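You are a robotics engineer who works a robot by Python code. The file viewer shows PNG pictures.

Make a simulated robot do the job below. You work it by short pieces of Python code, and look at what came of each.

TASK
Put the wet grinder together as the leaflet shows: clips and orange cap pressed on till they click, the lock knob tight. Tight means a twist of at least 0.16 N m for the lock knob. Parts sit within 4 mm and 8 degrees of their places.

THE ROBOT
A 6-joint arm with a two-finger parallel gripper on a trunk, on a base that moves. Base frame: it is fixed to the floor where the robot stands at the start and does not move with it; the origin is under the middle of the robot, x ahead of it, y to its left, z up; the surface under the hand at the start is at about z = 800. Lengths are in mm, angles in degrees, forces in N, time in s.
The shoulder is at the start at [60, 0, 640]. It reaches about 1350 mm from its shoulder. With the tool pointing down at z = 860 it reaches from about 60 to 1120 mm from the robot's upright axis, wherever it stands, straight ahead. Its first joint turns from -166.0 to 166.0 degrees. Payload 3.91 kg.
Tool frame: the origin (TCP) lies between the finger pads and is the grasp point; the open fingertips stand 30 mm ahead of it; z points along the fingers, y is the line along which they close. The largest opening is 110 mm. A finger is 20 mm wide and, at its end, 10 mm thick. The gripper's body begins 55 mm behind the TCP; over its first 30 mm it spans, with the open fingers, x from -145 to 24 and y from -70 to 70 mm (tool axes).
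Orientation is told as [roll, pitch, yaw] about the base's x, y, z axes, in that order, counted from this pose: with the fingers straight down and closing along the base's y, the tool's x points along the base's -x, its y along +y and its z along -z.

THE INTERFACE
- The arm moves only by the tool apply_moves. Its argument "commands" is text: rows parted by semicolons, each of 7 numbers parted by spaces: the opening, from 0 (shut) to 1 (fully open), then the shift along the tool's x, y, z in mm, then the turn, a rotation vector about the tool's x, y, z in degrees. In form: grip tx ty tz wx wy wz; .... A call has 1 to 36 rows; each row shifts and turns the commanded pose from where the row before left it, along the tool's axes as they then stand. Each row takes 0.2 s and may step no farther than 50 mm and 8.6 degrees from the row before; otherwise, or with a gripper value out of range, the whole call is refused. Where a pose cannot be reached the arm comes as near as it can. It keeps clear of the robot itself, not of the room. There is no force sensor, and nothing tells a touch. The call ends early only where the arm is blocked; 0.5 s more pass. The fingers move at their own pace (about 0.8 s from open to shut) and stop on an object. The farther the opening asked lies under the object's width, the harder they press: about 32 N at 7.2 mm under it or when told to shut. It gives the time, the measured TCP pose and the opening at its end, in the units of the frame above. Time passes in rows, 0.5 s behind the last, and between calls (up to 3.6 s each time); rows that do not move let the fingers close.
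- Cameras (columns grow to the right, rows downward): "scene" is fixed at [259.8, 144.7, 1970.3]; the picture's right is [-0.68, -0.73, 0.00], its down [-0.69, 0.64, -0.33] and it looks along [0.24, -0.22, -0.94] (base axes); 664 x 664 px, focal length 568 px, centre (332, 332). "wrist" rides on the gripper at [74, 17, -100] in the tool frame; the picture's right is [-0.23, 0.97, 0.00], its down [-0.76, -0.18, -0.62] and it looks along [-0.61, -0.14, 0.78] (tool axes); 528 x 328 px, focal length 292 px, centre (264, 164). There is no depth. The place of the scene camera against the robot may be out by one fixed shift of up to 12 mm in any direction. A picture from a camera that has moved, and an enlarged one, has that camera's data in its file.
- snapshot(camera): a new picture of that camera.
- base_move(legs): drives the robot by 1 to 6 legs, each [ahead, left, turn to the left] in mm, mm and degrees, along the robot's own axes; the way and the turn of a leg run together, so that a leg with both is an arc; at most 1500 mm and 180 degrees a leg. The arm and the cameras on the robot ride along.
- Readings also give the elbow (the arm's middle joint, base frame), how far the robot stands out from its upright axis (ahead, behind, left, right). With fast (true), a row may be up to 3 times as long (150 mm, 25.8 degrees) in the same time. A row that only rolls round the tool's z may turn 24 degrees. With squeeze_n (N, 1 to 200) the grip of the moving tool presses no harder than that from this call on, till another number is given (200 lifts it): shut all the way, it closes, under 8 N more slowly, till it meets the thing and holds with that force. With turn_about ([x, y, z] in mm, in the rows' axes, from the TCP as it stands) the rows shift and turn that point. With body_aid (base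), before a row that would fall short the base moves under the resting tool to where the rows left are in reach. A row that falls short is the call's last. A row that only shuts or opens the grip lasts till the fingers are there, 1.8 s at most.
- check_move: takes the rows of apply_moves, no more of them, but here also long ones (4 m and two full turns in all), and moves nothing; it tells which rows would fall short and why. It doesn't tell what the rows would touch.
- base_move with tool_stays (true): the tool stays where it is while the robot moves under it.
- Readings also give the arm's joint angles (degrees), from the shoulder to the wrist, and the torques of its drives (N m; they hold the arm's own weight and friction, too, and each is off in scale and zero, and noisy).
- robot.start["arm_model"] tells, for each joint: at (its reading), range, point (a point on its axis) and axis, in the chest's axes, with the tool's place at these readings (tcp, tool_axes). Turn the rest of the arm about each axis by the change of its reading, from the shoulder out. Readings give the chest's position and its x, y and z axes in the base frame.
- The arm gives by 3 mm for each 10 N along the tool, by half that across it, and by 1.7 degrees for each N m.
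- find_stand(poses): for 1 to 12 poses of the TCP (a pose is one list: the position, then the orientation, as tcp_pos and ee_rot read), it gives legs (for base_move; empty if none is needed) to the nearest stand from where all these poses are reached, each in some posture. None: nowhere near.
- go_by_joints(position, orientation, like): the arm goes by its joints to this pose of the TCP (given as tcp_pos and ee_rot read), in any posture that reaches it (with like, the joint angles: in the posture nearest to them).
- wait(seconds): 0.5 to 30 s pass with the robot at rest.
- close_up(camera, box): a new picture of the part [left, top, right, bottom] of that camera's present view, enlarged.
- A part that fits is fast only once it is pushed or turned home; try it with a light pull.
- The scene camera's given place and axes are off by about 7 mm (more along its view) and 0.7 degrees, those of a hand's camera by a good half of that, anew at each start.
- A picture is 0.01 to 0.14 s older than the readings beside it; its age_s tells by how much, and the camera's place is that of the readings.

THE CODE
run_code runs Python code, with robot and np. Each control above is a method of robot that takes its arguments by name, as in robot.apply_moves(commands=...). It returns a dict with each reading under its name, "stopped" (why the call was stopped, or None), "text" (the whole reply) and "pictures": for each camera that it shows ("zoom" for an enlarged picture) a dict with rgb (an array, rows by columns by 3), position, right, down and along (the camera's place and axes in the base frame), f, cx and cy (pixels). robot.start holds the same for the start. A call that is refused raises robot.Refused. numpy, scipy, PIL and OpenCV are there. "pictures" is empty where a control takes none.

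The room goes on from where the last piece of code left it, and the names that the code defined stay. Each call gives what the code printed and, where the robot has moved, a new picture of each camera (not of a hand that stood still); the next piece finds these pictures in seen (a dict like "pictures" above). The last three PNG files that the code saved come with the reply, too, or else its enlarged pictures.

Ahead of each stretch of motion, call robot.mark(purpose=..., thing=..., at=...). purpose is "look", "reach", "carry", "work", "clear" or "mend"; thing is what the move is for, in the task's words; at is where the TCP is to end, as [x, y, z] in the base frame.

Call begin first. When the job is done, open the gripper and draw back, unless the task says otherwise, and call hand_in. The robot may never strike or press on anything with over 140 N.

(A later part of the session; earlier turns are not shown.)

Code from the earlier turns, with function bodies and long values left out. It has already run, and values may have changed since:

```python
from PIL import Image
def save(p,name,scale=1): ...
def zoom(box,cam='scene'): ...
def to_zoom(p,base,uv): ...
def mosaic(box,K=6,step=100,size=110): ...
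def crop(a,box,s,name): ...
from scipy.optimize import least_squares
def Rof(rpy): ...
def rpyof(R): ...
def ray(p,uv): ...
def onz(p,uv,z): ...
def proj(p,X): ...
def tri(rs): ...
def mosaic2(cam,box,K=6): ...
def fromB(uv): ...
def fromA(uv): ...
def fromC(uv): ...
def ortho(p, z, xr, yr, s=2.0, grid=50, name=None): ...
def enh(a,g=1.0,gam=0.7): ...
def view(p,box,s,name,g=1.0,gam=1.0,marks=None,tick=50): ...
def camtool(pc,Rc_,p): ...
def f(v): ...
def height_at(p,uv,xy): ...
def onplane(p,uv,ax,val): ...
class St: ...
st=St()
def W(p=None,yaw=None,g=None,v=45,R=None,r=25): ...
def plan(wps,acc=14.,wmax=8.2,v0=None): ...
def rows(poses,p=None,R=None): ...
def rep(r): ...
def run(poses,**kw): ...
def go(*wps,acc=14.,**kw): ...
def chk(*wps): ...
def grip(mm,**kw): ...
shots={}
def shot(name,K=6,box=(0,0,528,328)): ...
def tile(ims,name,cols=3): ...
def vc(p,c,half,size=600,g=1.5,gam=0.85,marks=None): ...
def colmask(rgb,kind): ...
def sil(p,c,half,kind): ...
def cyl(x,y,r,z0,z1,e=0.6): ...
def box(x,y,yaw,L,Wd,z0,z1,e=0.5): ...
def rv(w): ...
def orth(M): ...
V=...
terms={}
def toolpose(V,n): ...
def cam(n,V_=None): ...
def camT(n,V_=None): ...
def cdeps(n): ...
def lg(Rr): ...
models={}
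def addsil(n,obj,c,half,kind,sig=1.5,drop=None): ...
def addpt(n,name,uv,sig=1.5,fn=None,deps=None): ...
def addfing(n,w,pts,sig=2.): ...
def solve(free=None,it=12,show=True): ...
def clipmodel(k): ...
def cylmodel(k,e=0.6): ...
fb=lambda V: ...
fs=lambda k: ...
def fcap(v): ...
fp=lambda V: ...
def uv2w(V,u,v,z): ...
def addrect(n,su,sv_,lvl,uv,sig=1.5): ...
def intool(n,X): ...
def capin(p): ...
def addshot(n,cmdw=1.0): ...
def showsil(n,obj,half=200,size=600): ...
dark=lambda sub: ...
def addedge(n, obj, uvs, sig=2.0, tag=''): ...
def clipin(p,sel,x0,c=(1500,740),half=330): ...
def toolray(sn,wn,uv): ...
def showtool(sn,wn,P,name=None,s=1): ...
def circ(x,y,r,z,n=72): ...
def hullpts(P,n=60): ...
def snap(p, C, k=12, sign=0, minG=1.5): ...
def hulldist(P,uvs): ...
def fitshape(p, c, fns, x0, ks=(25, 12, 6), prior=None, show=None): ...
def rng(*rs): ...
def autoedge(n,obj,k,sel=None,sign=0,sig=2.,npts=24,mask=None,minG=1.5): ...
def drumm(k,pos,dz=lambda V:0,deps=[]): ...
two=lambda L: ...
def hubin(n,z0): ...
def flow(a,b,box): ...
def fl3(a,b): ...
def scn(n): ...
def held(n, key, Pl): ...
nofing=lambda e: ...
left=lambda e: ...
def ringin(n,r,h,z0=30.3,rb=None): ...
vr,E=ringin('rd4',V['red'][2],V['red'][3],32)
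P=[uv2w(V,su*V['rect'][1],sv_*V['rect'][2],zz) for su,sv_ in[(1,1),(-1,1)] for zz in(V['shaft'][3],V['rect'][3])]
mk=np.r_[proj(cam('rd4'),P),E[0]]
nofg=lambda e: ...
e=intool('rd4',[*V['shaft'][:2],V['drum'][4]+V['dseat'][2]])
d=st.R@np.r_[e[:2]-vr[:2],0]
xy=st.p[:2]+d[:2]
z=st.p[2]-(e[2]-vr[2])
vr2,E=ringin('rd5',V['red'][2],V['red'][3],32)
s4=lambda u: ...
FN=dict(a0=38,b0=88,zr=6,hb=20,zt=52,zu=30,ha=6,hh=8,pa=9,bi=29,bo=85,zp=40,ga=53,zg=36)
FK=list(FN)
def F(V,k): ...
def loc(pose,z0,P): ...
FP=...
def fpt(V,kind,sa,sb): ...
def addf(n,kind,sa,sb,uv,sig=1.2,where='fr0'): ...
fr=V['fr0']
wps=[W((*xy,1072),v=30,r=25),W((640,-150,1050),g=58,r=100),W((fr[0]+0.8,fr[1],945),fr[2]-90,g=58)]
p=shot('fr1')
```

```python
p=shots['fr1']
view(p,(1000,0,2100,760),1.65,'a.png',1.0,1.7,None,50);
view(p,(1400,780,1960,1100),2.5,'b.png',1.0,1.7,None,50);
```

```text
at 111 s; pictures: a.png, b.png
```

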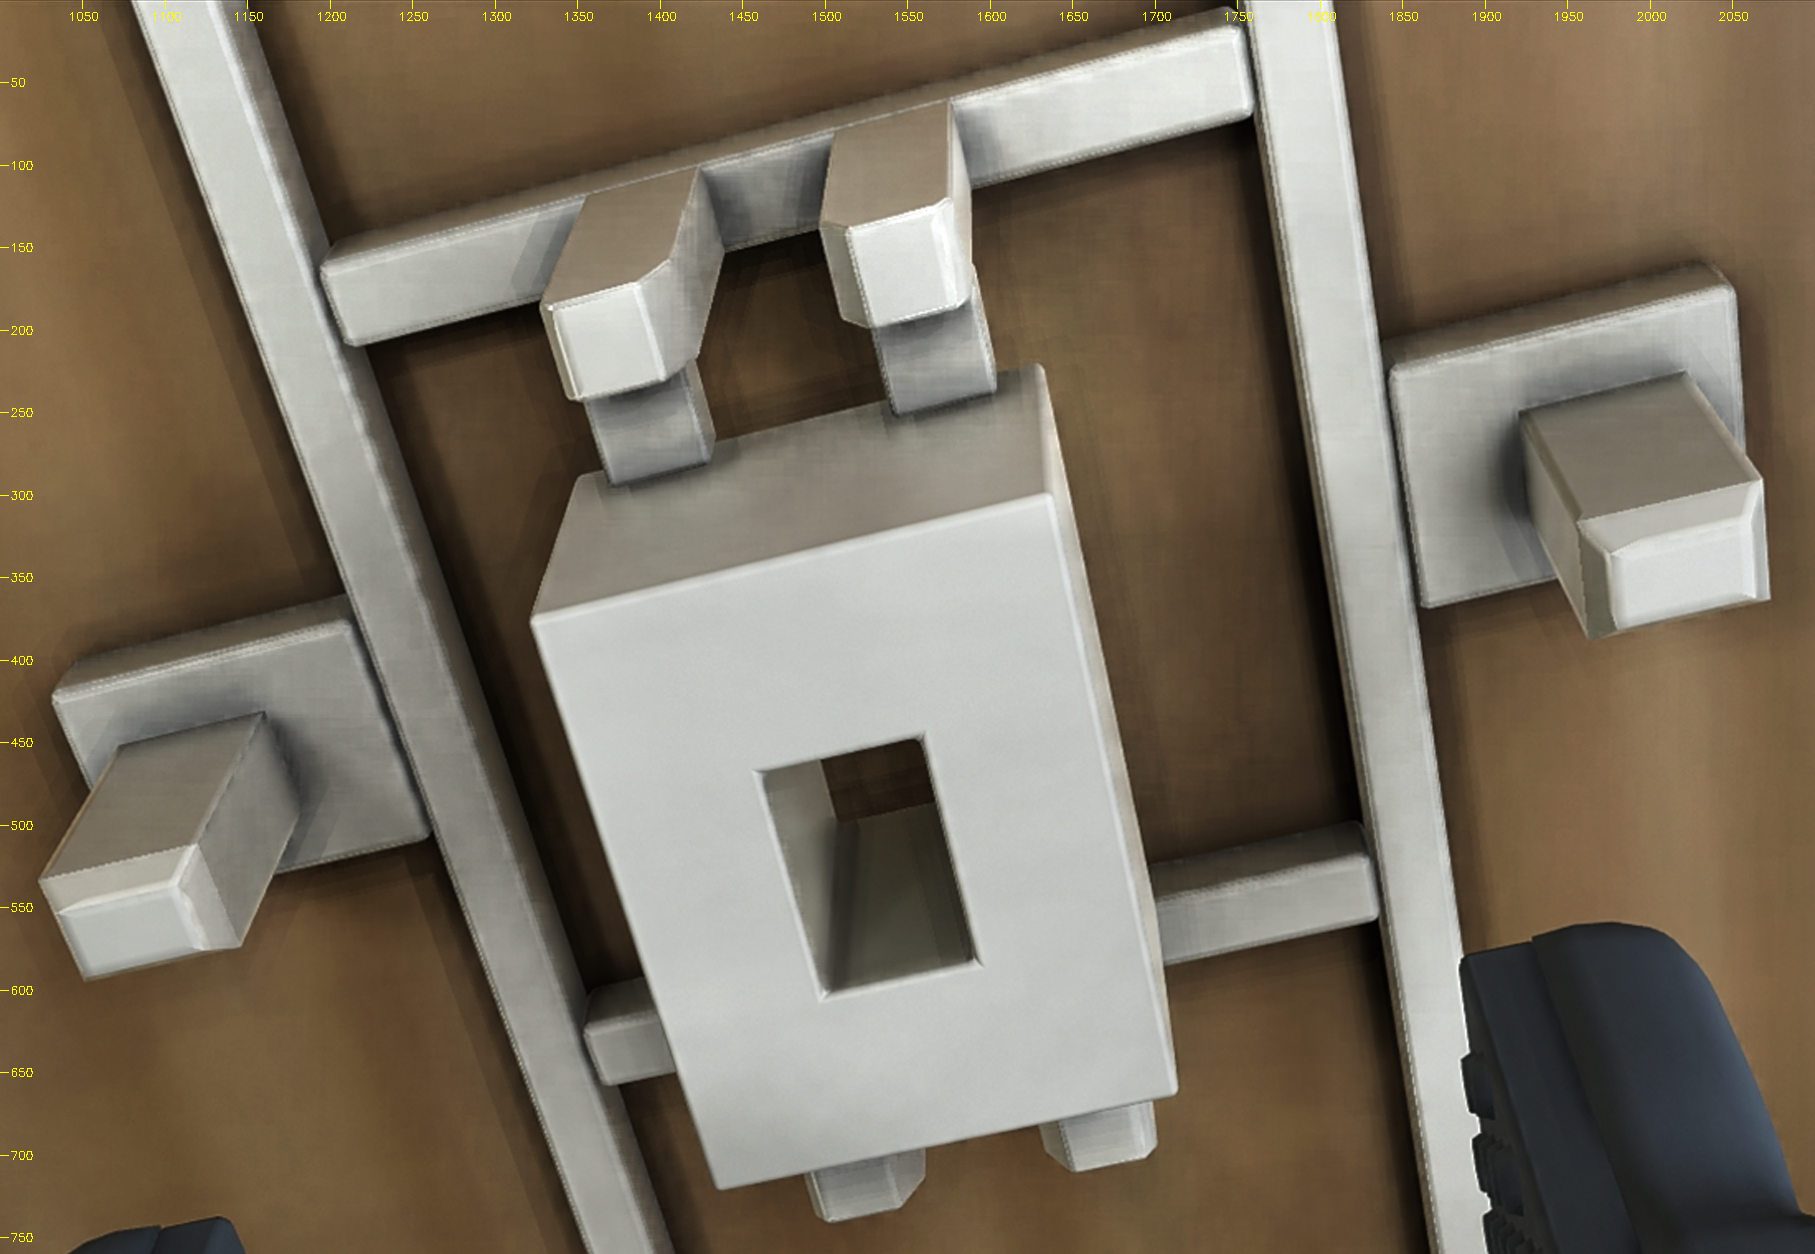

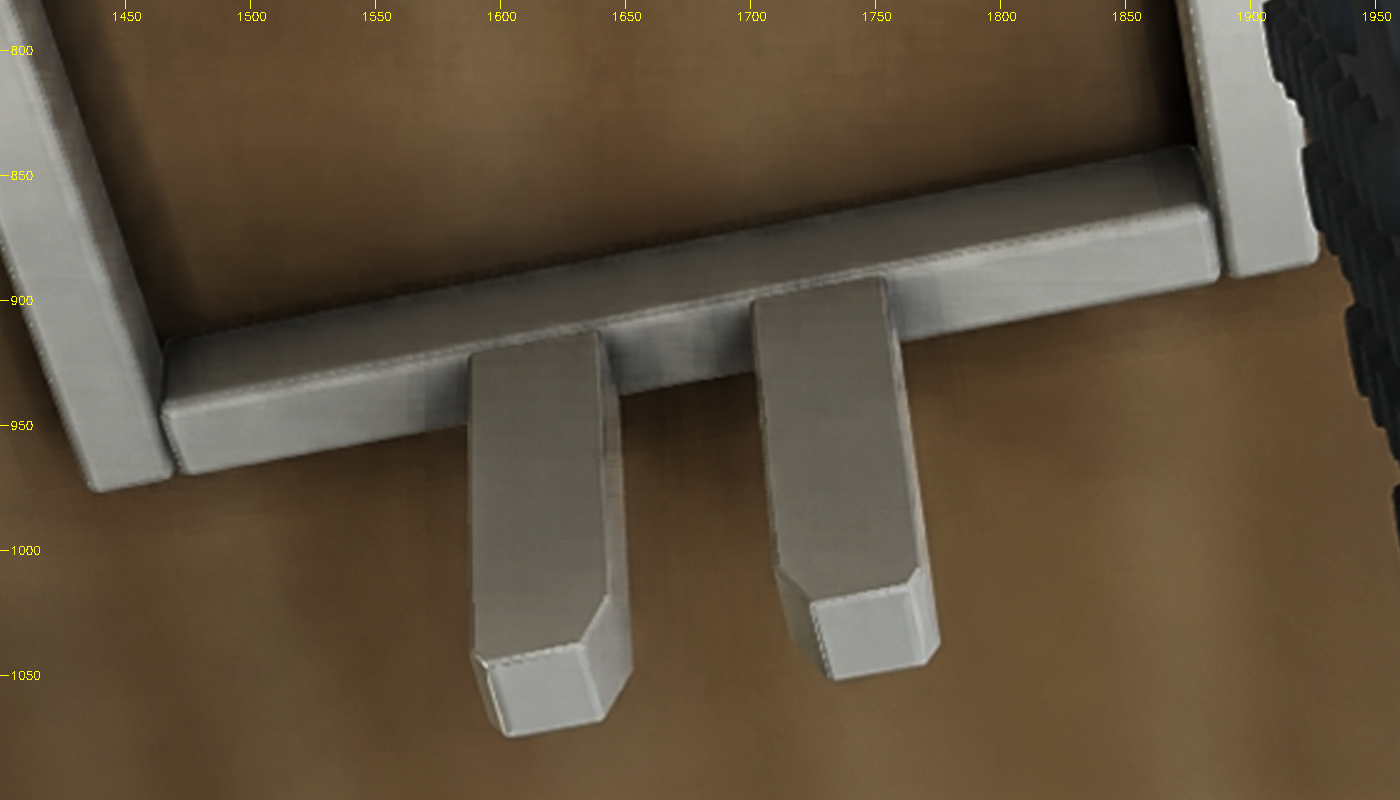

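```python
FK.append('hA'); V['fdim']=np.r_[V['fdim'],15.]; FP['bt']=('hA','hb','zt');FP['bu']=('hA','hb','zu')
va=lambda u:np.array(u)/1.65+[1000,0]; vb=lambda u:np.array(u)/2.5+[1400,780]
for a in [('bt',-1,1,(531,620)),('bt',1,1,(1052,493)),('bt',1,-1,(1178,1094)),('bt',-1,-1,(719,1190)),('ho',-1,1,(757,772)),('ho',1,1,(923,737)),('ho',1,-1,(979,962)),('ho',-1,-1,(822,996)),
 ('bu',-1,1,(579,476)),('bu',1,1,(1043,364)),('pi',-1,1,(610,342)),('pi',1,1,(901,266)),('pg',-1,0,(132,930)),('pg',1,0,(1683,572))]: addf('fr1',*a[:3],va(a[3]),1.8)
for a in [('po',-1,-1,(545,690)),('po',1,-1,(869,632)),('rl',-1,-1,(92,493)),('rl',1,-1,(1319,262))]: addf('fr1',*a[:3],vb(a[3]),1.8)
addsil('fr1','clipD',(555,430),200,'blue',3);addsil('fr1','clipC',(760,765),170,'blue',3);addsil('fr1','green',(565,922),150,'green',3)
addsil('S0','green',fromA((724,543)),60,'green',3)
solve(show=['fr0','T_fr1','zb','green','clipdim','mount'])
print({k:round(float(v),1) for k,v in zip(FK,V['fdim'])})
c=cam('fr1'); z0=V['zb'][0]
def toloc(X,pose=None):
    pose=V['fr0'] if pose is None else pose
    c_,s_=np.cos(np.radians(pose[2])),np.sin(np.radians(pose[2])); d=X[:2]-pose[:2]; return np.array([c_*d[0]+s_*d[1],-s_*d[0]+c_*d[1]])
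print('post foot',[toloc(onz(c,vb(u),z0+F(V,'zr'))) for u in[(470,354),(601,330),(752,301),(886,277)]])
print('post top',[toloc(onz(c,vb(u),z0+F(V,'zp'))) for u in[(486,661),(583,642),(602,721),(507,738)]])
print('inner post top',[toloc(onz(c,va(u),z0+F(V,'zp'))) for u in[(552,307),(640,283),(668,380),(580,401)]])
print('peg foot',[toloc(onz(c,va(u),z0+F(V,'zr'))) for u in[(118,746),(265,711),(299,810),(1519,412),(1687,371)]])
print('rail inner',[toloc(onz(c,vb(u),z0+F(V,'zr'))) for u in[(172,478),(1226,278)]])
e=intool('fr1',[*V['fr0'][:2],z0+F(V,'zt')]);print(e)
```

```text
mount [-3.45  4.03  5.87  0.04  0.56 -0.01] +- [0.2  0.14 0.74 0.04 0.06 0.04]
zb [812.5] +- [0.76]
clipdim [34.43  9.5  18.04] +- [0.11 0.1  0.2 ]
green [494.05  53.28  13.71  18.39] +- [0.28 0.3  0.13 0.59]
fr0 [654.07 111.43   3.93] +- [0.23 0.23 0.05]
T_fr1 [-0.09 -0.14 -1.55 -0.11 -0.17 -0.09] +- [0.26 0.25 0.3  0.08 0.07 0.06]
large: {'pt_pin_w0': 1.6, 'pt_rect1-10_pin1': 1.1, 'pt_rect-110_S0': 1.3, 'fing_cap2': 1.1, 'pose_br1': 1.2, 'sil_clipB_br3': 1.1, 'pose_dr1': 1.1, 'edge_d1ho_dr3': 1.0, 'edge_dhhf_dr15': 1.8, 'sil_clipC_S0': 2.0, 'pose_rd3f': 1.0, 'pt_fbt-11_S4': 1.0, 'pt_fpo-1-1_S4': 1.1, 'pt_fpo-11_S4': 1.4, 'pt_fpg10_S4': 1.3, 'fprior': 1.4}
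{'a0': 38.7, 'b0': 88.7, 'zr': 7.0, 'hb': 19.7, 'zt': 53.6, 'zu': 25.9, 'ha': 5.1, 'hh': 7.6, 'pa': 9.2, 'bi': 30.0, 'bo': 86.0, 'zp': 37.5, 'ga': 54.1, 'zg': 35.6, 'hA': 15.8}
post foot [array([-13.  , -83.73]), array([ -4.75, -83.79]), array([  4.68, -83.77]), array([ 12.96, -83.87])]
post top [array([-11.99, -83.01]), array([ -6.4, -82.9]), array([ -6.59, -88.84]), array([-12.11, -88.85])]
inner post top [array([-12.11,  32.68]), array([-6.49, 32.76]), array([-6.46, 27.02]), array([-12.13,  27.08])]
peg foot [array([-60.48,   3.7 ]), array([-48.36,   3.7 ]), array([-48.71,  -4.36]), array([48.08,  3.68]), array([60.13,  3.74])]
rail inner [array([-33.46, -88.84]), array([ 33.09, -88.68])]
[ 0.35 -1.38 77.37]
at 111 s; pictures: none, as the robot has not moved
```

```python
d=st.R@np.r_[e[:2],0]; xy=st.p[:2]+d[:2]; z=st.p[2]-(e[2]-10)
yw=V['fr0'][2]-90+0.09
go(W((*xy,z+22),yw,g=46,v=20),W((*xy,z),g=44,v=9))
grip(0,squeeze_n=22)
p=shot('fr2',box=(150,40,370,220))
robot.mark(purpose='carry',thing='roller frame',at=[631.8,-471.5,1000])
wps=[W((*xy,935),v=25,r=35),W((640,-130,1118),r=110),W((632.9,-472,1122),V['rect'][0]-90+0.09)]
chk(*wps); go(*wps,acc=12)
p=shot('fr3'); addshot('fr3',0.6); save(p,'a.png',0.5)
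```

```text
t 112.2 tcp [654.5, 110.6, 875.7] [-0.1, -0.2, -85.7] w 44.8 | cmd [653.94 111.72 877.63] [  0.     0.   -85.98] | d [ 0.56 -1.12 -1.93] | stopped None
   q [-10.6, 2.4, 0.0, 107.8, -0.3, 69.7, 96.5] tq [0.5, -27.03, 1.1, -17.17, -0.15, -0.22, -0.29]
t 113.6 tcp [653.1, 109.5, 876.6] [-0.1, -0.1, -85.7] w 31.7 | cmd [653.94 111.72 877.63] [  0.     0.   -85.98] | d [-0.84 -2.22 -1.03] | stopped None
   q [-10.6, 2.4, 0.0, 107.9, -0.3, 69.7, 96.5] tq [1.55, -26.5, 1.58, -17.24, -0.1, -0.25, -0.3]
cam in tool [  75.53   17.25 -100.46] in cmd [ 73.63  16.06 -99.27]
20 rows; every row is in reach
t 118.8 tcp [632.4, -471.5, 1120.8] [-0.1, -0.2, -87.2] w 31.7 | cmd [ 632.9 -472.  1122. ] [  0.     0.   -87.54] | d [-0.5  0.5 -1.2] | stopped None
   q [39.5, 15.5, 0.0, 65.6, -0.2, 98.7, 47.7] tq [0.68, -40.34, 1.45, -17.56, -0.02, -0.35, -0.27]
cam in tool [ 73.67  17.56 -99.79] in cmd [ 74.65  16.82 -98.3 ]
at 119 s; pictures: scene, wrist, a.png
```

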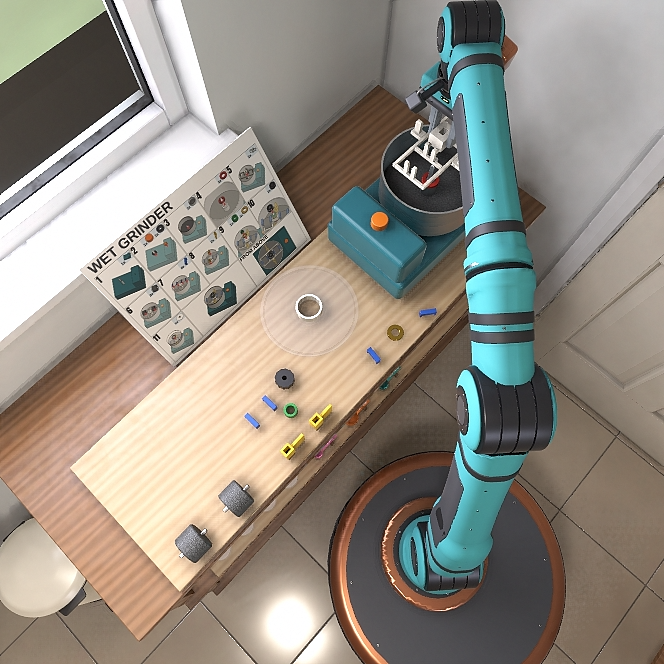

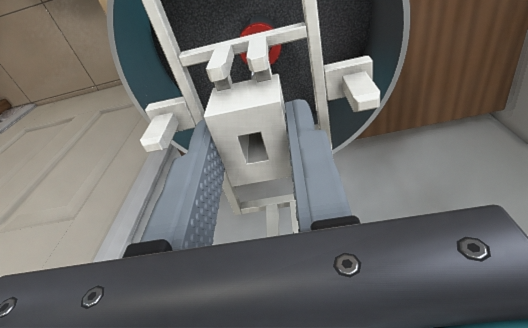

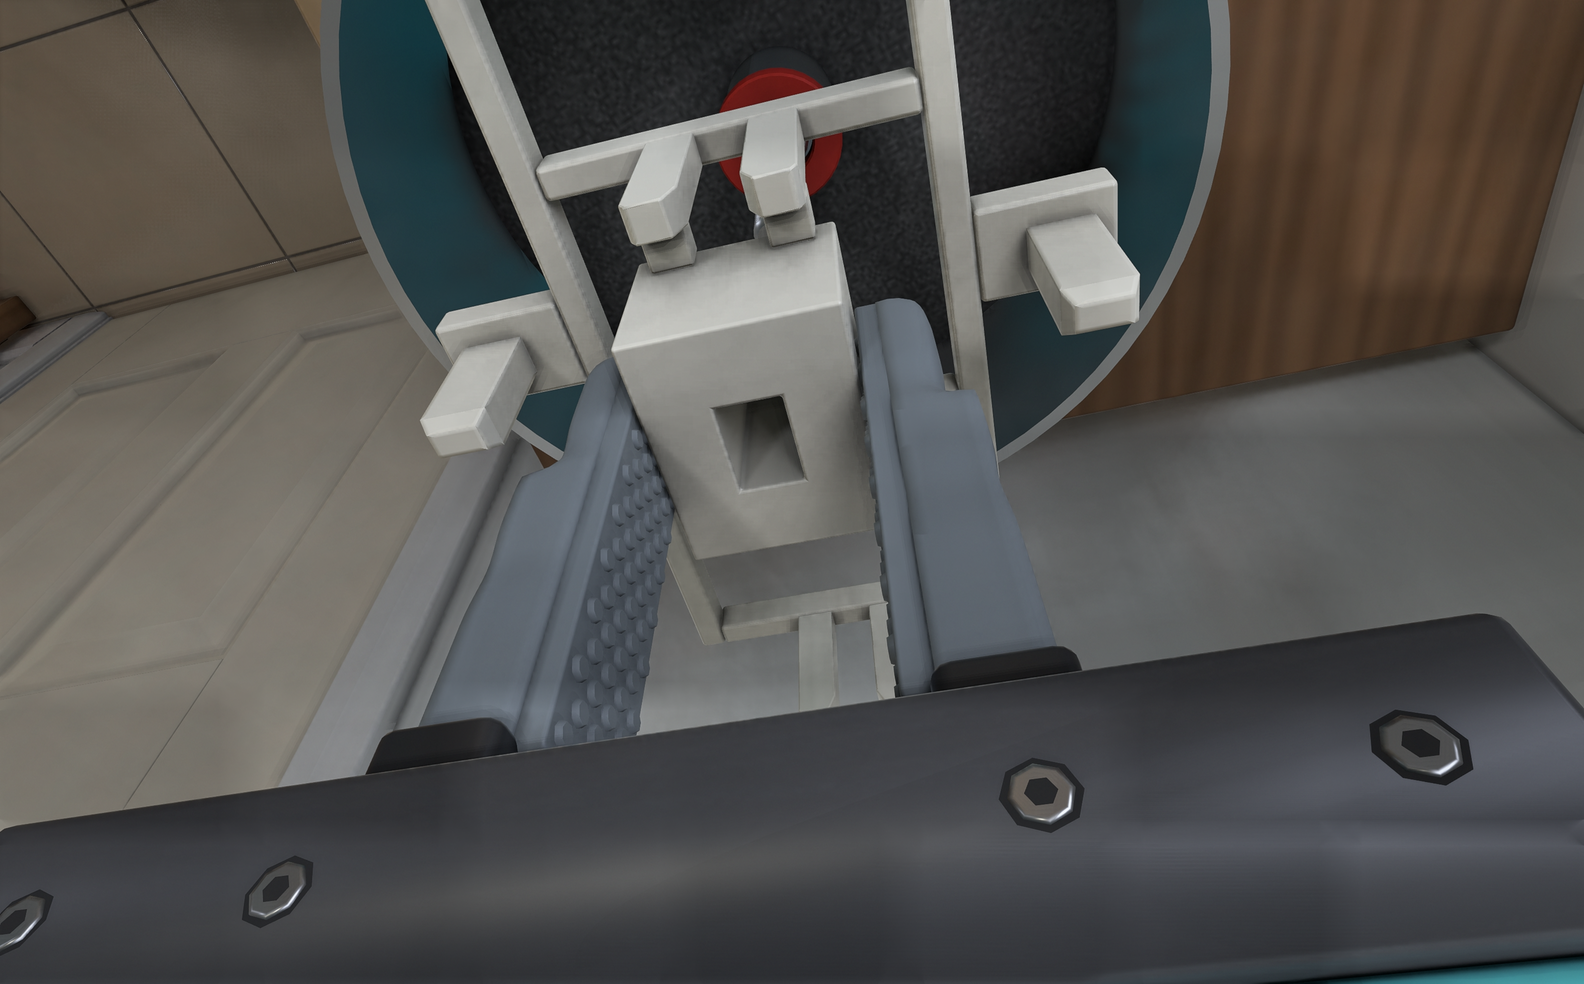

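```python
p=shots['fr3']
pts=[('bt',-1,1,(612,350)),('bt',1,1,(843,301)),('bt',-1,-1,(697,560)),('ho',-1,1,(712,407)),('ho',1,1,(784,394.5)),('ho',1,-1,(807,478)),('ho',-1,-1,(742,490.5)),('bu',1,1,(834,222)),('pi',-1,1,(651,220)),('pi',1,1,(775.5,192)),('pg',-1,0,(458,439)),('pg',1,0,(1103,314)),('rl',-1,-1,(704,645))]
def fin(v,P): # frame local -> tool
    P=np.atleast_2d(P)-[0,0,F(V,'zt')]; Q=np.stack([P[:,1],P[:,0],-P[:,2]],1); return Q@rv(v[3:]).T+v[:3]
PL=np.array([fpt(V,*a[:3]) for a in pts]);UV=2*np.array([a[3] for a in pts],float)
r=least_squares(lambda v:(proj(camT('fr3'),fin(v,PL))-UV).ravel(),[0,0,10,0,0,0.],loss='soft_l1',f_scale=2);vf=r.x;print(vf,r.fun.round(0))
mk1=lambda e:(e[:,1]<580)|((e[:,0]>2000)&(e[:,1]<880)&(e[:,1]>700))
solve(free=['T_fr3'])
e1=autoedge('fr3','dsro',16,None,0,2.5,mask=mk1);e2=autoedge('fr3','dsri',14,None,1,2.5,mask=lambda e:mk1(e)&((e[:,0]<900)|(e[:,0]>2000)))
solve(free=['T_fr3'])
e1=autoedge('fr3','dsro',6,None,0,2.5,mask=mk1);e2=autoedge('fr3','dsri',6,None,1,2.5,mask=lambda e:mk1(e)&((e[:,0]<900)|(e[:,0]>2000)))
solve(free=['T_fr3'])
view(p,(600,0,2500,1350),0.8,'a.png',1.2,1.0,np.r_[proj(camT('fr3'),fin(vf,PL)),proj(cam('fr3'),models['dsro'][0](V)),proj(cam('fr3'),circ(*V['shaft'][:2],17.9,962,36))],0)
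t,Rr=toolpose(V,'fr3'); w=fin(vf,[[0,0,F(V,'zu')],[0,0,F(V,'zt')],[0,50,F(V,'zt')]])@Rr.T+t; print(w,'yaw',np.degrees(np.arctan2(w[2,1]-w[1,1],w[2,0]-w[1,0]))-90,V['rect'],V['shaft'])
```

```text
[ 0.8   0.23 10.9   0.09  0.1   0.25] [ 2. -3. -2. -0. -1. -2.  3.  2. -0. -0. -1. -0. -2. -1.  1. -1. -2.  3.  3.  2. -0.  4.  4. -1. -0. -0.]
T_fr3 [-0.47 -0.03 -1.03 -0.11  0.06  0.18] +- [0.38 0.39 0.51 0.09 0.09 0.1 ]
large: {}
T_fr3 [-0.72  0.18 -0.85 -0.07  0.11  0.18] +- [0.23 0.28 0.16 0.08 0.08 0.1 ]
large: {}
T_fr3 [-0.72  0.18 -0.85 -0.07  0.11  0.18] +- [0.23 0.28 0.16 0.08 0.08 0.1 ]
large: {}
[[ 632.26 -471.   1082.6 ]
 [ 632.36 -471.02 1110.26]
 [ 630.27 -421.06 1110.29]] yaw 2.391136170600518 [   2.37    4.43    6.97 1009.21] [ 631.84 -471.61  892.59  962.4  1030.46]
at 119 s; pictures: a.png
```

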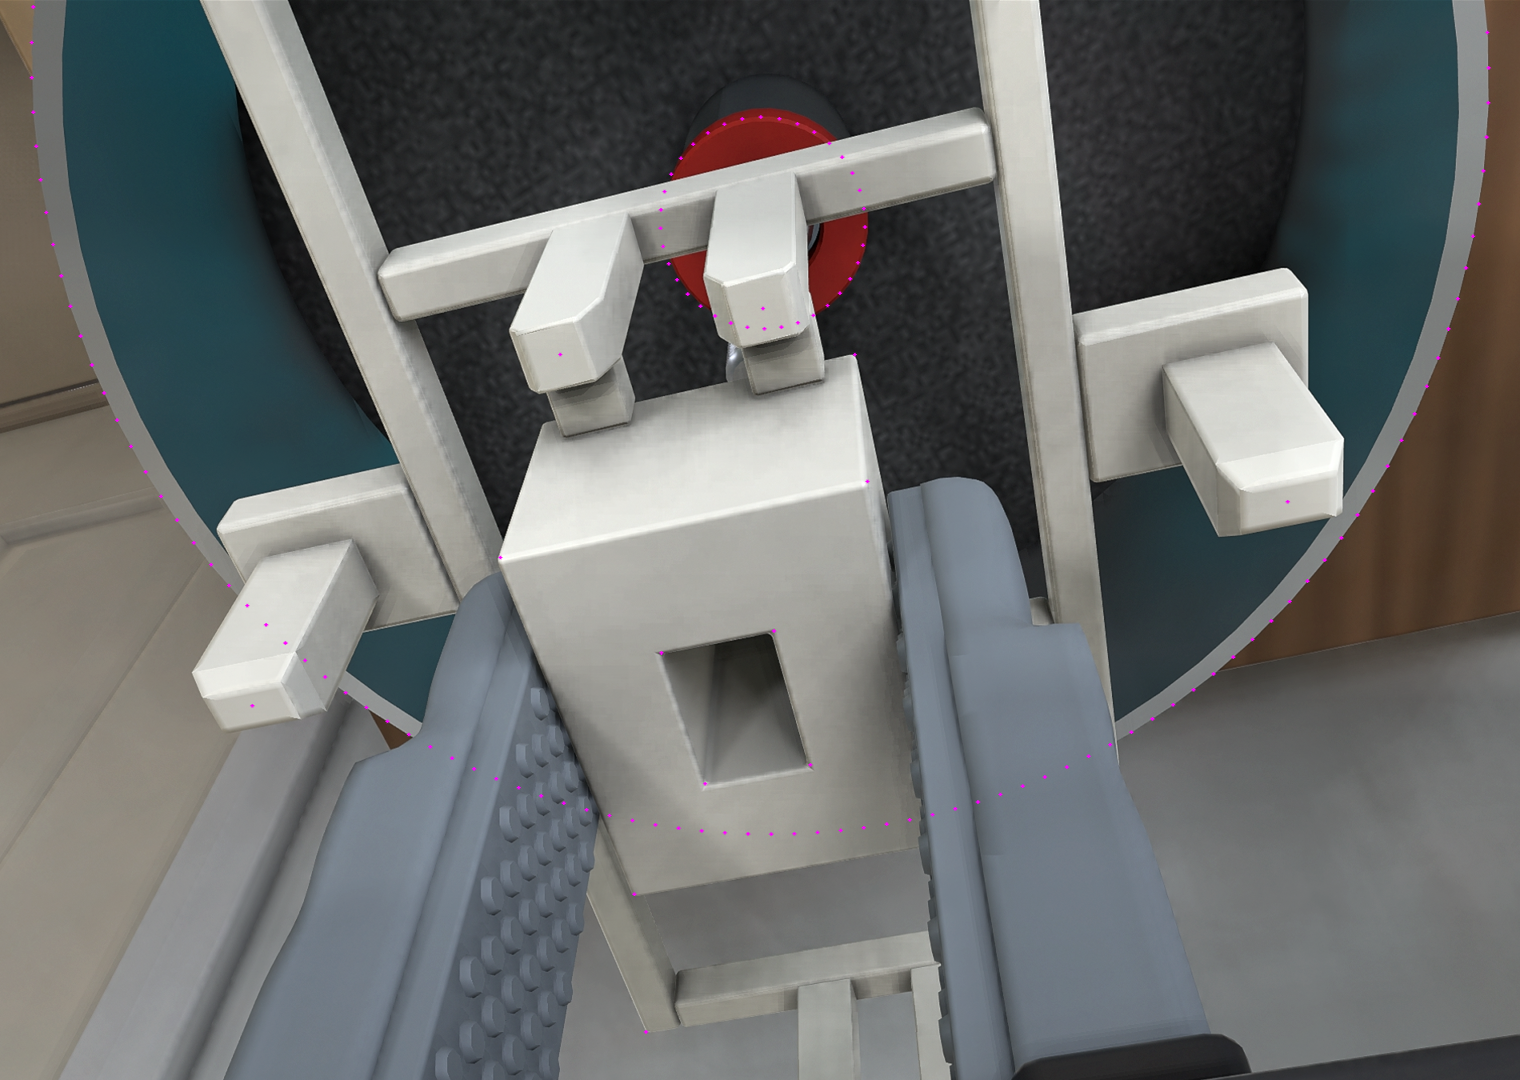

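```python
xy=st.p[:2]+[-0.7,-0.5]; z0=st.p[2]
go(W((*xy,z0-46),v=22),W((*xy,z0-57),v=6),W((*xy,z0-66),v=9),W((*xy,z0-77),v=5),W((*xy,z0-110),v=15),W((*xy,z0-120.8),v=5))
p=shot('fr4'); addshot('fr4',0.3); save(p,'a.png',0.5)
```

```text
t 122.0 tcp [632.7, -472.9, 1000.4] [-0.2, -0.2, -87.2] w 31.7 | cmd [ 632.2 -472.5 1001.2] [  0.     0.   -87.54] | d [ 0.5 -0.4 -0.8] | stopped None
   q [39.5, 13.9, 0.0, 80.3, -0.2, 85.5, 47.7] tq [0.23, -40.94, 1.26, -18.31, -0.19, -0.31, -0.28]
cam in tool [  73.93   18.19 -102.32] in cmd [  73.97   18.59 -101.2 ]
at 122 s; pictures: scene, wrist, a.png
```

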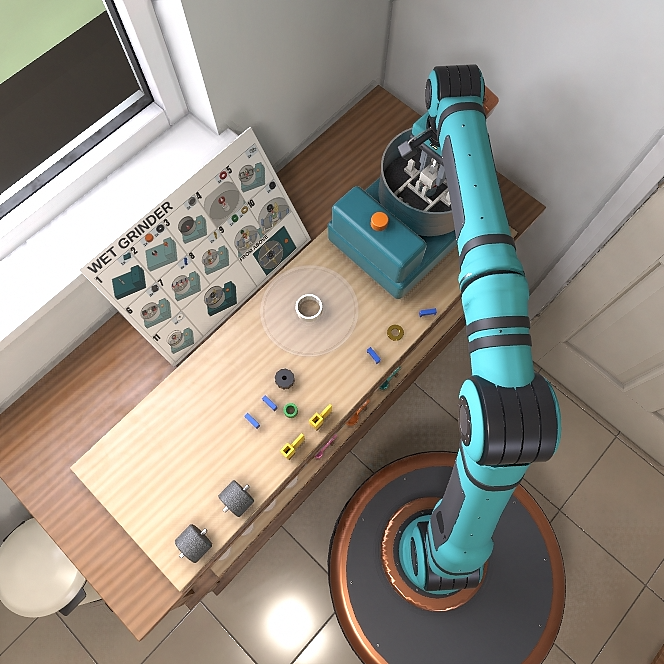

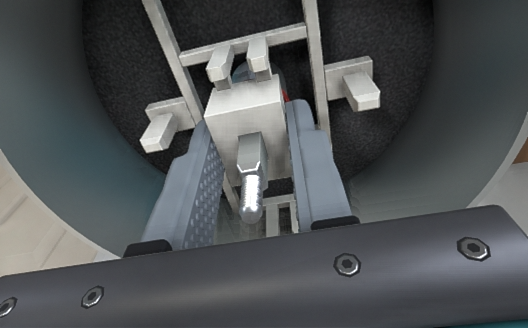

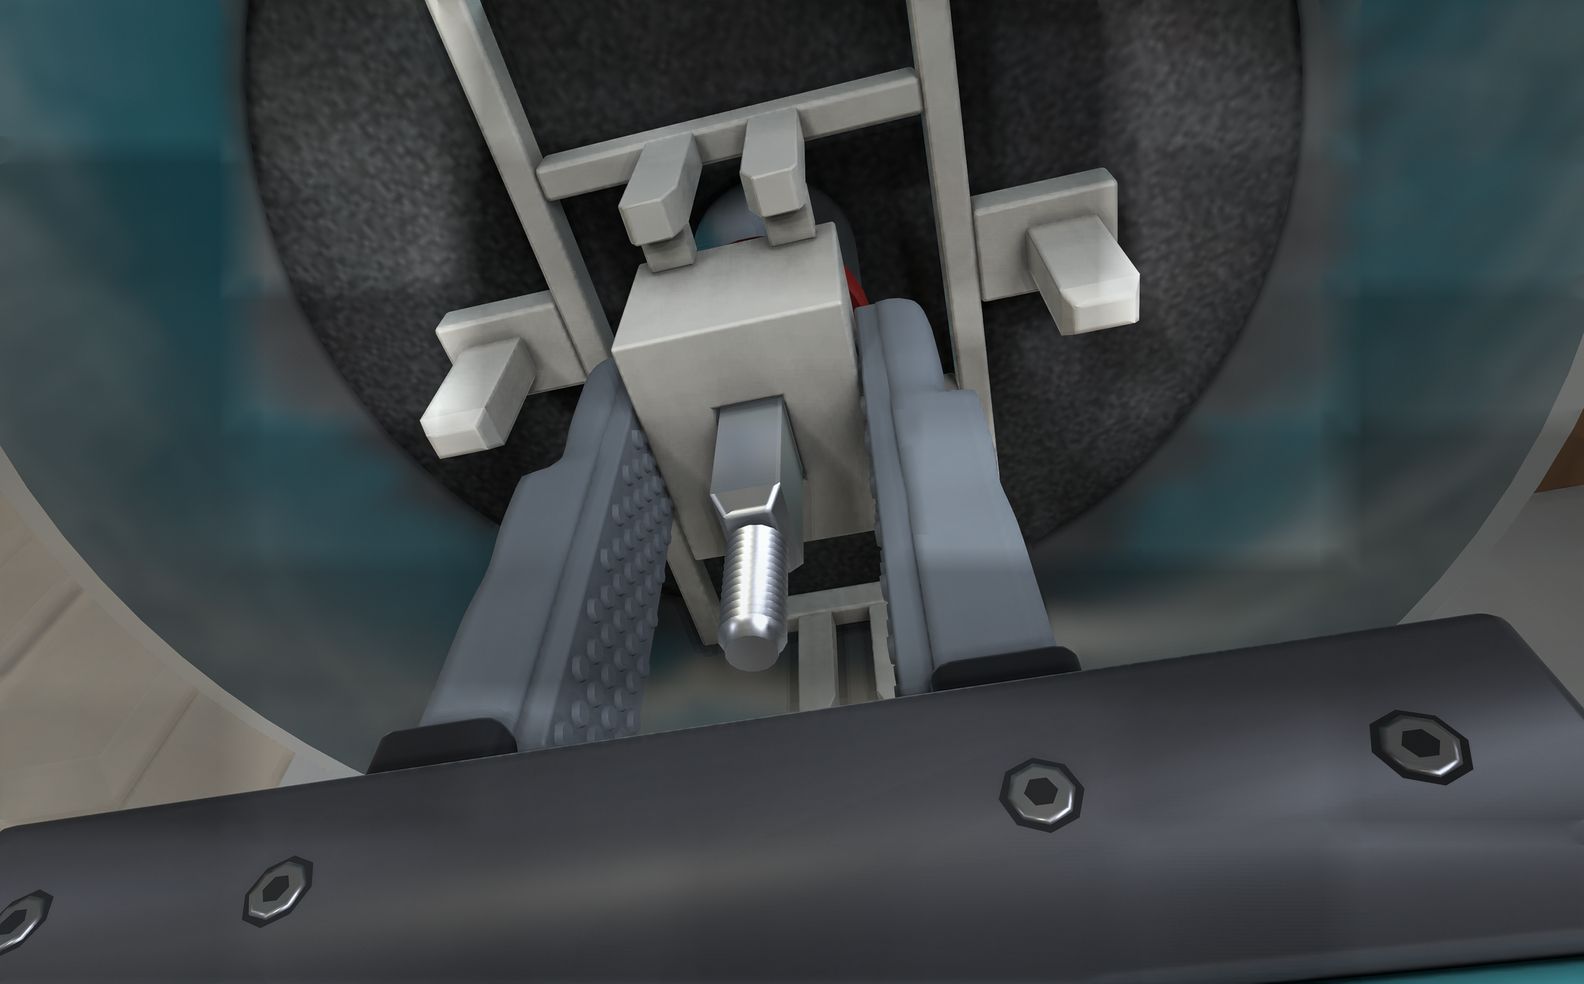

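```python
addpt('fr4','sht',(1503,1305),2,fs(4),['shaft']);addrect('fr4',-1,1,1,(1422,987),3);addrect('fr4',1,1,1,(1560,964),3)
solve(free=['T_fr4'])
t,Rr=toolpose(V,'fr4'); print(fin(vf,[[0,0,F(V,'zu')],[0,0,F(V,'zt')]])@Rr.T+t)
def hcyl(x,y,z,yaw,r,b0,b1,e=1.5,n=48):
    a=np.linspace(0,2*np.pi,n,endpoint=False); o=[]
    for rr,b in((r-e,b0),(r,b0+e),(r,b1-e),(r-e,b1)): o.append(np.stack([rr*np.cos(a),np.full(n,b),rr*np.sin(a)],1))
    return loc([x,y,yaw],z,np.concatenate(o))
V['rdim']=np.array([29,22.5,4,33,2.]) # R, half length, axle r, axle half length, chamfer
V['ro1']=np.array([432,243,3.]);V['ro2']=np.array([424,352,3.])
for k in('ro1','ro2'):
    models[k]=((lambda k:lambda V:hcyl(*V[k][:2],V['zb'][0]+V['rdim'][0],V[k][2],V['rdim'][0],-V['rdim'][1],V['rdim'][1],V['rdim'][4]))(k),[k,'rdim','zb'])
    for s in(-1,1): models[k+'a%d'%s]=((lambda k,s:lambda V:loc(V[k],V['zb'][0]+V['rdim'][0],[0,s*(V['rdim'][3]-0.5),0]))(k,s),[k,'rdim','zb'])
addedge('S0','ro1',[fromC(u) for u in[(986,541),(1040,590),(1105,664),(1060,718),(1015,762),(945,705),(891,637),(935,587)]],1.5)
addedge('S0','ro2',[fromC(u) for u in[(729,806),(780,831),(853,925),(810,985),(753,1037),(680,985),(628,908),(675,855)]],1.5)
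for k,s,u in[('ro1',-1,(1068,579)),('ro1',1,(927,726)),('ro2',-1,(815,842)),('ro2',1,(665,998))]: addpt('S0',k+'a%d'%s,fromC(u),1.5,*models[k+'a%d'%s])
terms['rprior']=(lambda V:(V['rdim'][[2,4]]-[4,2])/0.5,['rdim'])
solve(free=['ro1','ro2','rdim'])
for k in('ro1','ro2'): autoedge('S0',k,5,None,1,1.2)
solve(free=['ro1','ro2','rdim'])
tile([showsil('S0','ro1',140,700),showsil('S0','ro2',140,700)],'a.png',2)
```

```text
T_fr4 [-0.7   0.29  0.16 -0.18  0.18  0.2 ] +- [0.13 0.34 0.36 0.12 0.11 0.12]
large: {}
[[ 631.53 -471.47  962.81]
 [ 631.66 -471.43  990.46]]
rdim [28.86 20.97  4.   31.56  1.96] +- [0.22 0.24 0.5  0.23 0.34]
ro1 [433.24 243.69   3.81] +- [0.2  0.19 0.61]
ro2 [425.82 353.23   3.62] +- [0.2  0.19 0.56]
large: {'edge_ro2_S0': 1.2}
rdim [28.99 21.03  4.   31.55  1.97] +- [0.15 0.15 0.5  0.22 0.37]
ro1 [433.18 243.75   3.84] +- [0.18 0.15 0.44]
ro2 [425.98 353.42   3.94] +- [0.17 0.15 0.45]
large: {}
crop origin (1038, 2251) scale 2.5
crop origin (780, 2519) scale 2.5
at 122 s; pictures: a.png
```

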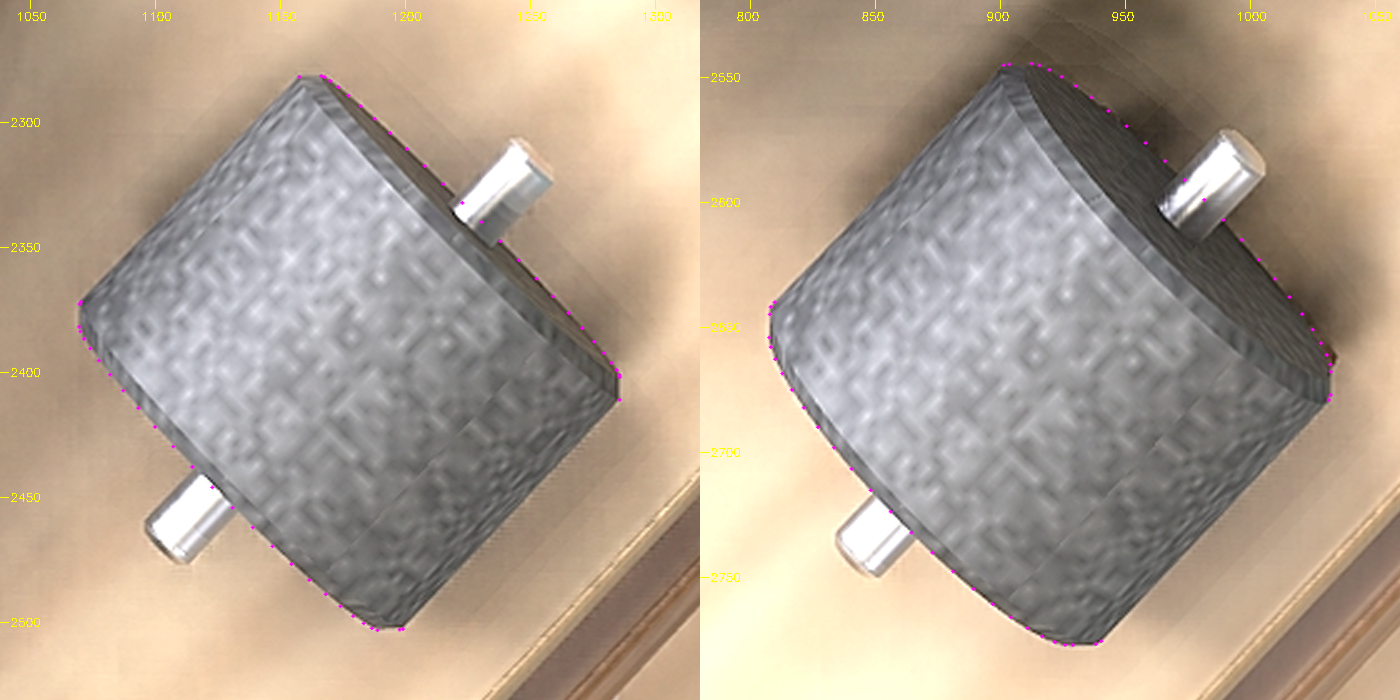

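```python
go(W((*xy,st.p[2]-0.9),v=2))
robot.mark(purpose='clear',thing='roller frame',at=[*xy,1070])
grip(46)
ro=V['ro1']; tgt=np.array([ro[0]+0.7,ro[1]-0.1]); zt=864.8
robot.mark(purpose='reach',thing='roller',at=[*ro[:2],863.5])
wps=[W((*xy,1072),v=30,r=25),W((500,-60,1050),g=72,r=120),W((*tgt,935),ro[2]-90,r=35),W((*tgt,895),v=22),W((*tgt,zt),v=12)]
chk(*wps); go(*wps)
p=shot('ro1a'); save(p,'a.png',0.4); addshot('ro1a',0.6)
def rollin(n,z0=22,ks=(25,12,6)):
    R_,hl=V['rdim'][:2]
    fn=lambda v:fin2(v,hcyl(0,0,0,0,R_,-hl,hl,2))
    return fitshape(shots[n],camT(n),[(fn,rng((195,345),(50,130)),0)],[0,0,z0,0,0,0],ks=ks,prior=lambda v:np.r_[v[3]*10,v[4]/1.,v[5]/1.,(v[2]-z0)/1.5])
def fin2(v,P):
    P=np.atleast_2d(P); return np.stack([P[:,1],P[:,0],-P[:,2]],1)@rv(v[3:]).T+v[:3]
vr,E=rollin('ro1a')
shots['S5']=mosaic2('scene',[375,120,495,240],K=6)
tile([vc(p,(1530,760),520,720,marks=E[0]),enh(shots['S5']['rgb'],1.3,0.9)],'b.png',2)
```

```text
t 122.2 tcp [632.7, -472.9, 1000.6] [-0.2, -0.2, -87.2] w 31.7 | cmd [ 632.2 -472.5 1000.3] [  0.     0.   -87.54] | d [ 0.5 -0.4  0.3] | stopped None
   q [39.5, 13.9, 0.0, 80.3, -0.2, 85.5, 47.7] tq [0.83, -39.67, 0.68, -18.21, -0.04, -0.43, -0.46]
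t 122.8 tcp [633.0, -473.3, 1000.0] [-0.2, -0.1, -87.7] w 45.9 | cmd [ 632.2 -472.5 1000.3] [  0.     0.   -87.54] | d [ 0.8 -0.8 -0.3] | stopped None
   q [39.5, 14.0, 0.0, 80.3, -0.2, 85.6, 48.2] tq [1.16, -39.3, 1.12, -18.38, -0.11, -0.27, -0.35]
26 rows; every row is in reach
t 129.2 tcp [433.3, 243.7, 863.4] [-0.1, 0.0, -86.3] w 71.3 | cmd [433.88 243.65 864.8 ] [  0.     0.   -86.16] | d [-0.58  0.05 -1.4 ] | stopped None
   q [-33.2, -12.3, 0.0, 124.0, 0.0, 68.3, 119.5] tq [1.13, -11.86, 0.95, -17.16, -0.2, -0.16, -0.37]
cam in tool [  73.44   17.1  -100.83] in cmd [ 73.49  16.88 -99.4 ]
fit [-0.85  0.07 22.73  0.    0.02 -0.14] med res 0.18 n 38
crop origin (1010, 240) scale 0.6923076923076923
at 129 s; pictures: scene, wrist, a.png, b.png
```

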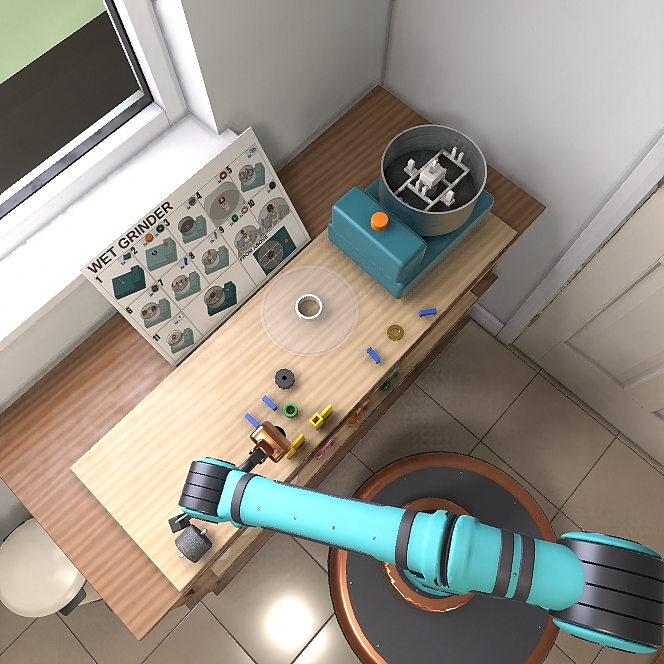

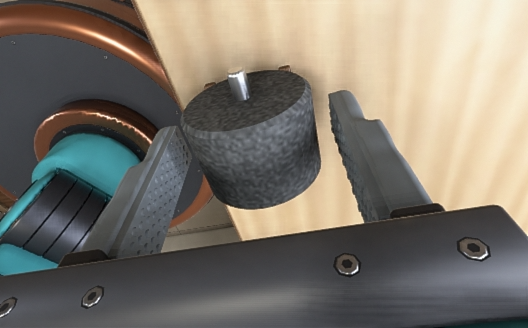

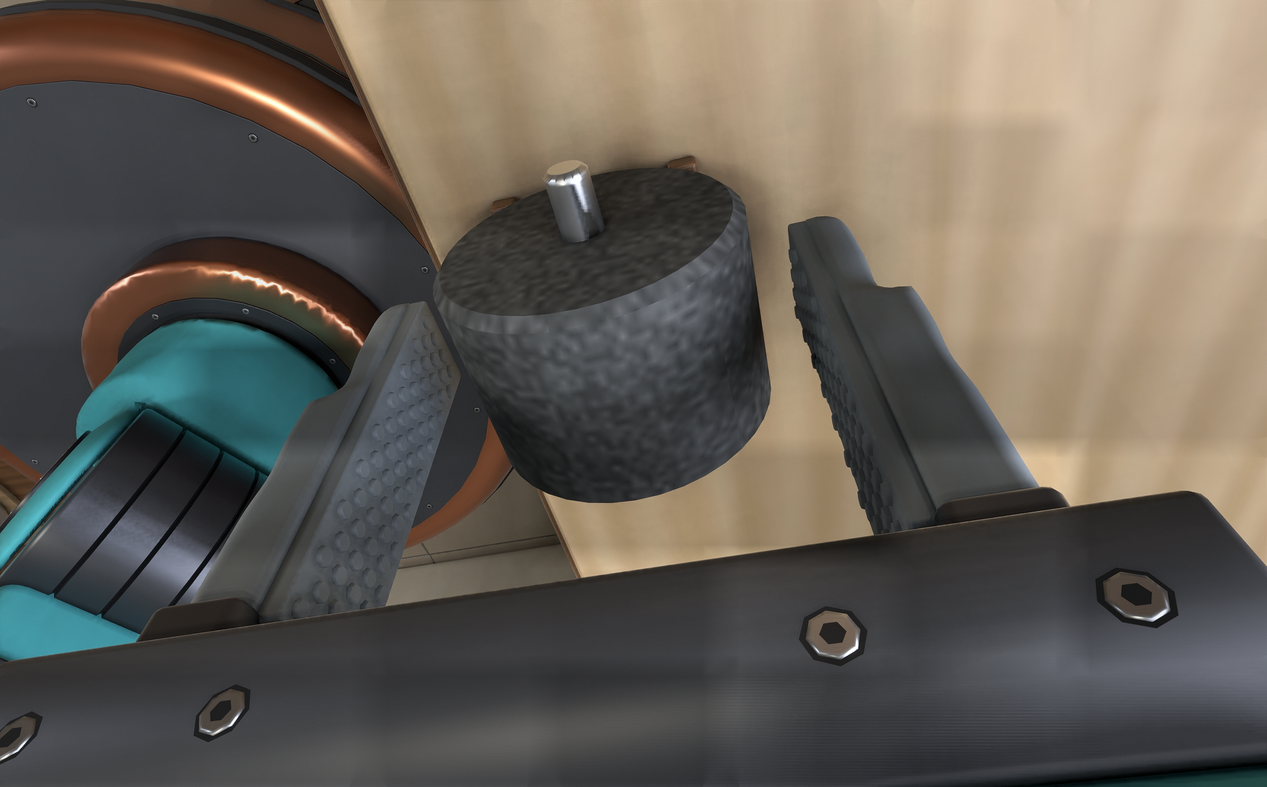

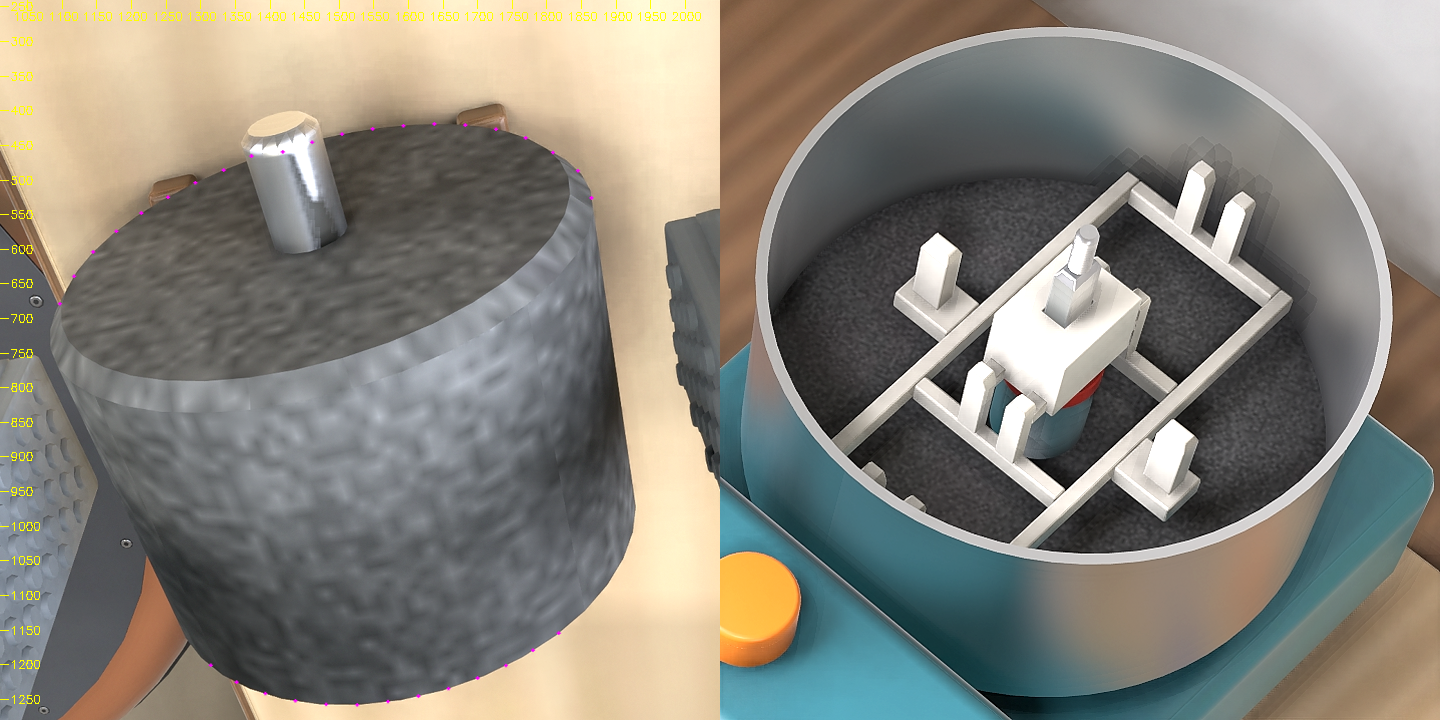

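```python
V['fr1']=np.array([631.7,-471.5,2.4,936.6])
s5=lambda u:np.array(u,float)-[720,0]
for a in [('rl',1,-1,(1131,172)),('rl',-1,-1,(1293,300)),('po',1,-1,(1202,167)),('po',-1,-1,(1243,199)),('pi',1,1,(982,369)),('pi',-1,1,(1021,402)),('pg',1,0,(940,243)),('pg',-1,0,(1181,430))]: addf('S5',*a[:3],s5(a[3]),1.8,'fr1')
terms['fr1p']=(lambda V:np.r_[(V['fr1'][:2]-V['shaft'][:2])/0.5,(V['fr1'][3]+F(V,'zu')-V['shaft'][3])/0.5],['fr1','shaft','fdim'])
solve(free=['fr1'])
grip(0,squeeze_n=22)
bay=loc(V['fr1'],0,[0,-58,0])[:2]
robot.mark(purpose='carry',thing='roller',at=[*bay,975])
wps=[W((*tgt,945),v=25,r=45),W((560,-130,1100),r=110),W((bay[0]+0.5,bay[1]+0.5,1112),V['fr1'][2]-90,r=20),W((bay[0]+0.5,bay[1]+0.5,1045),v=25)]
chk(*wps); go(*wps,acc=12)
p=shot('ro1b'); save(p,'a.png',0.5); addshot('ro1b',0.6)
vr,E=rollin('ro1b',22.7)
```

```text
fr1 [ 632.12 -471.78    2.31  936.74] +- [0.27 0.31 0.22 0.42]
large: {'pt_frl1-1_S5': 1.1, 'pt_fpg10_S5': 1.0, 'pt_fpg-10_S5': 1.0}
t 130.2 tcp [433.3, 243.7, 863.4] [-0.2, 0.0, -86.3] w 57.5 | cmd [433.88 243.65 864.8 ] [  0.     0.   -86.16] | d [-0.58  0.05 -1.4 ] | stopped None
   q [-33.2, -12.3, 0.0, 123.9, 0.1, 68.4, 119.4] tq [1.96, -12.43, 1.96, -17.78, -0.36, -0.06, -0.35]
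27 rows; every row is in reach
t 137.2 tcp [635.6, -528.9, 1045.2] [0.1, 0.0, -87.7] w 57.1 | cmd [ 634.95 -529.23 1045.  ] [  0.     0.   -87.69] | d [0.65 0.33 0.2 ] | stopped None
   q [42.7, 18.4, 0.0, 69.5, 0.1, 91.8, 44.9] tq [1.71, -46.48, 1.04, -19.52, -0.13, -0.13, -0.34]
cam in tool [ 72.8   16.71 -99.27] in cmd [ 73.1  17.2 -99.5]
fit [-0.77  0.11 26.25 -0.    0.08  0.04] med res 0.14 n 36
at 137 s; pictures: scene, wrist, a.png
```

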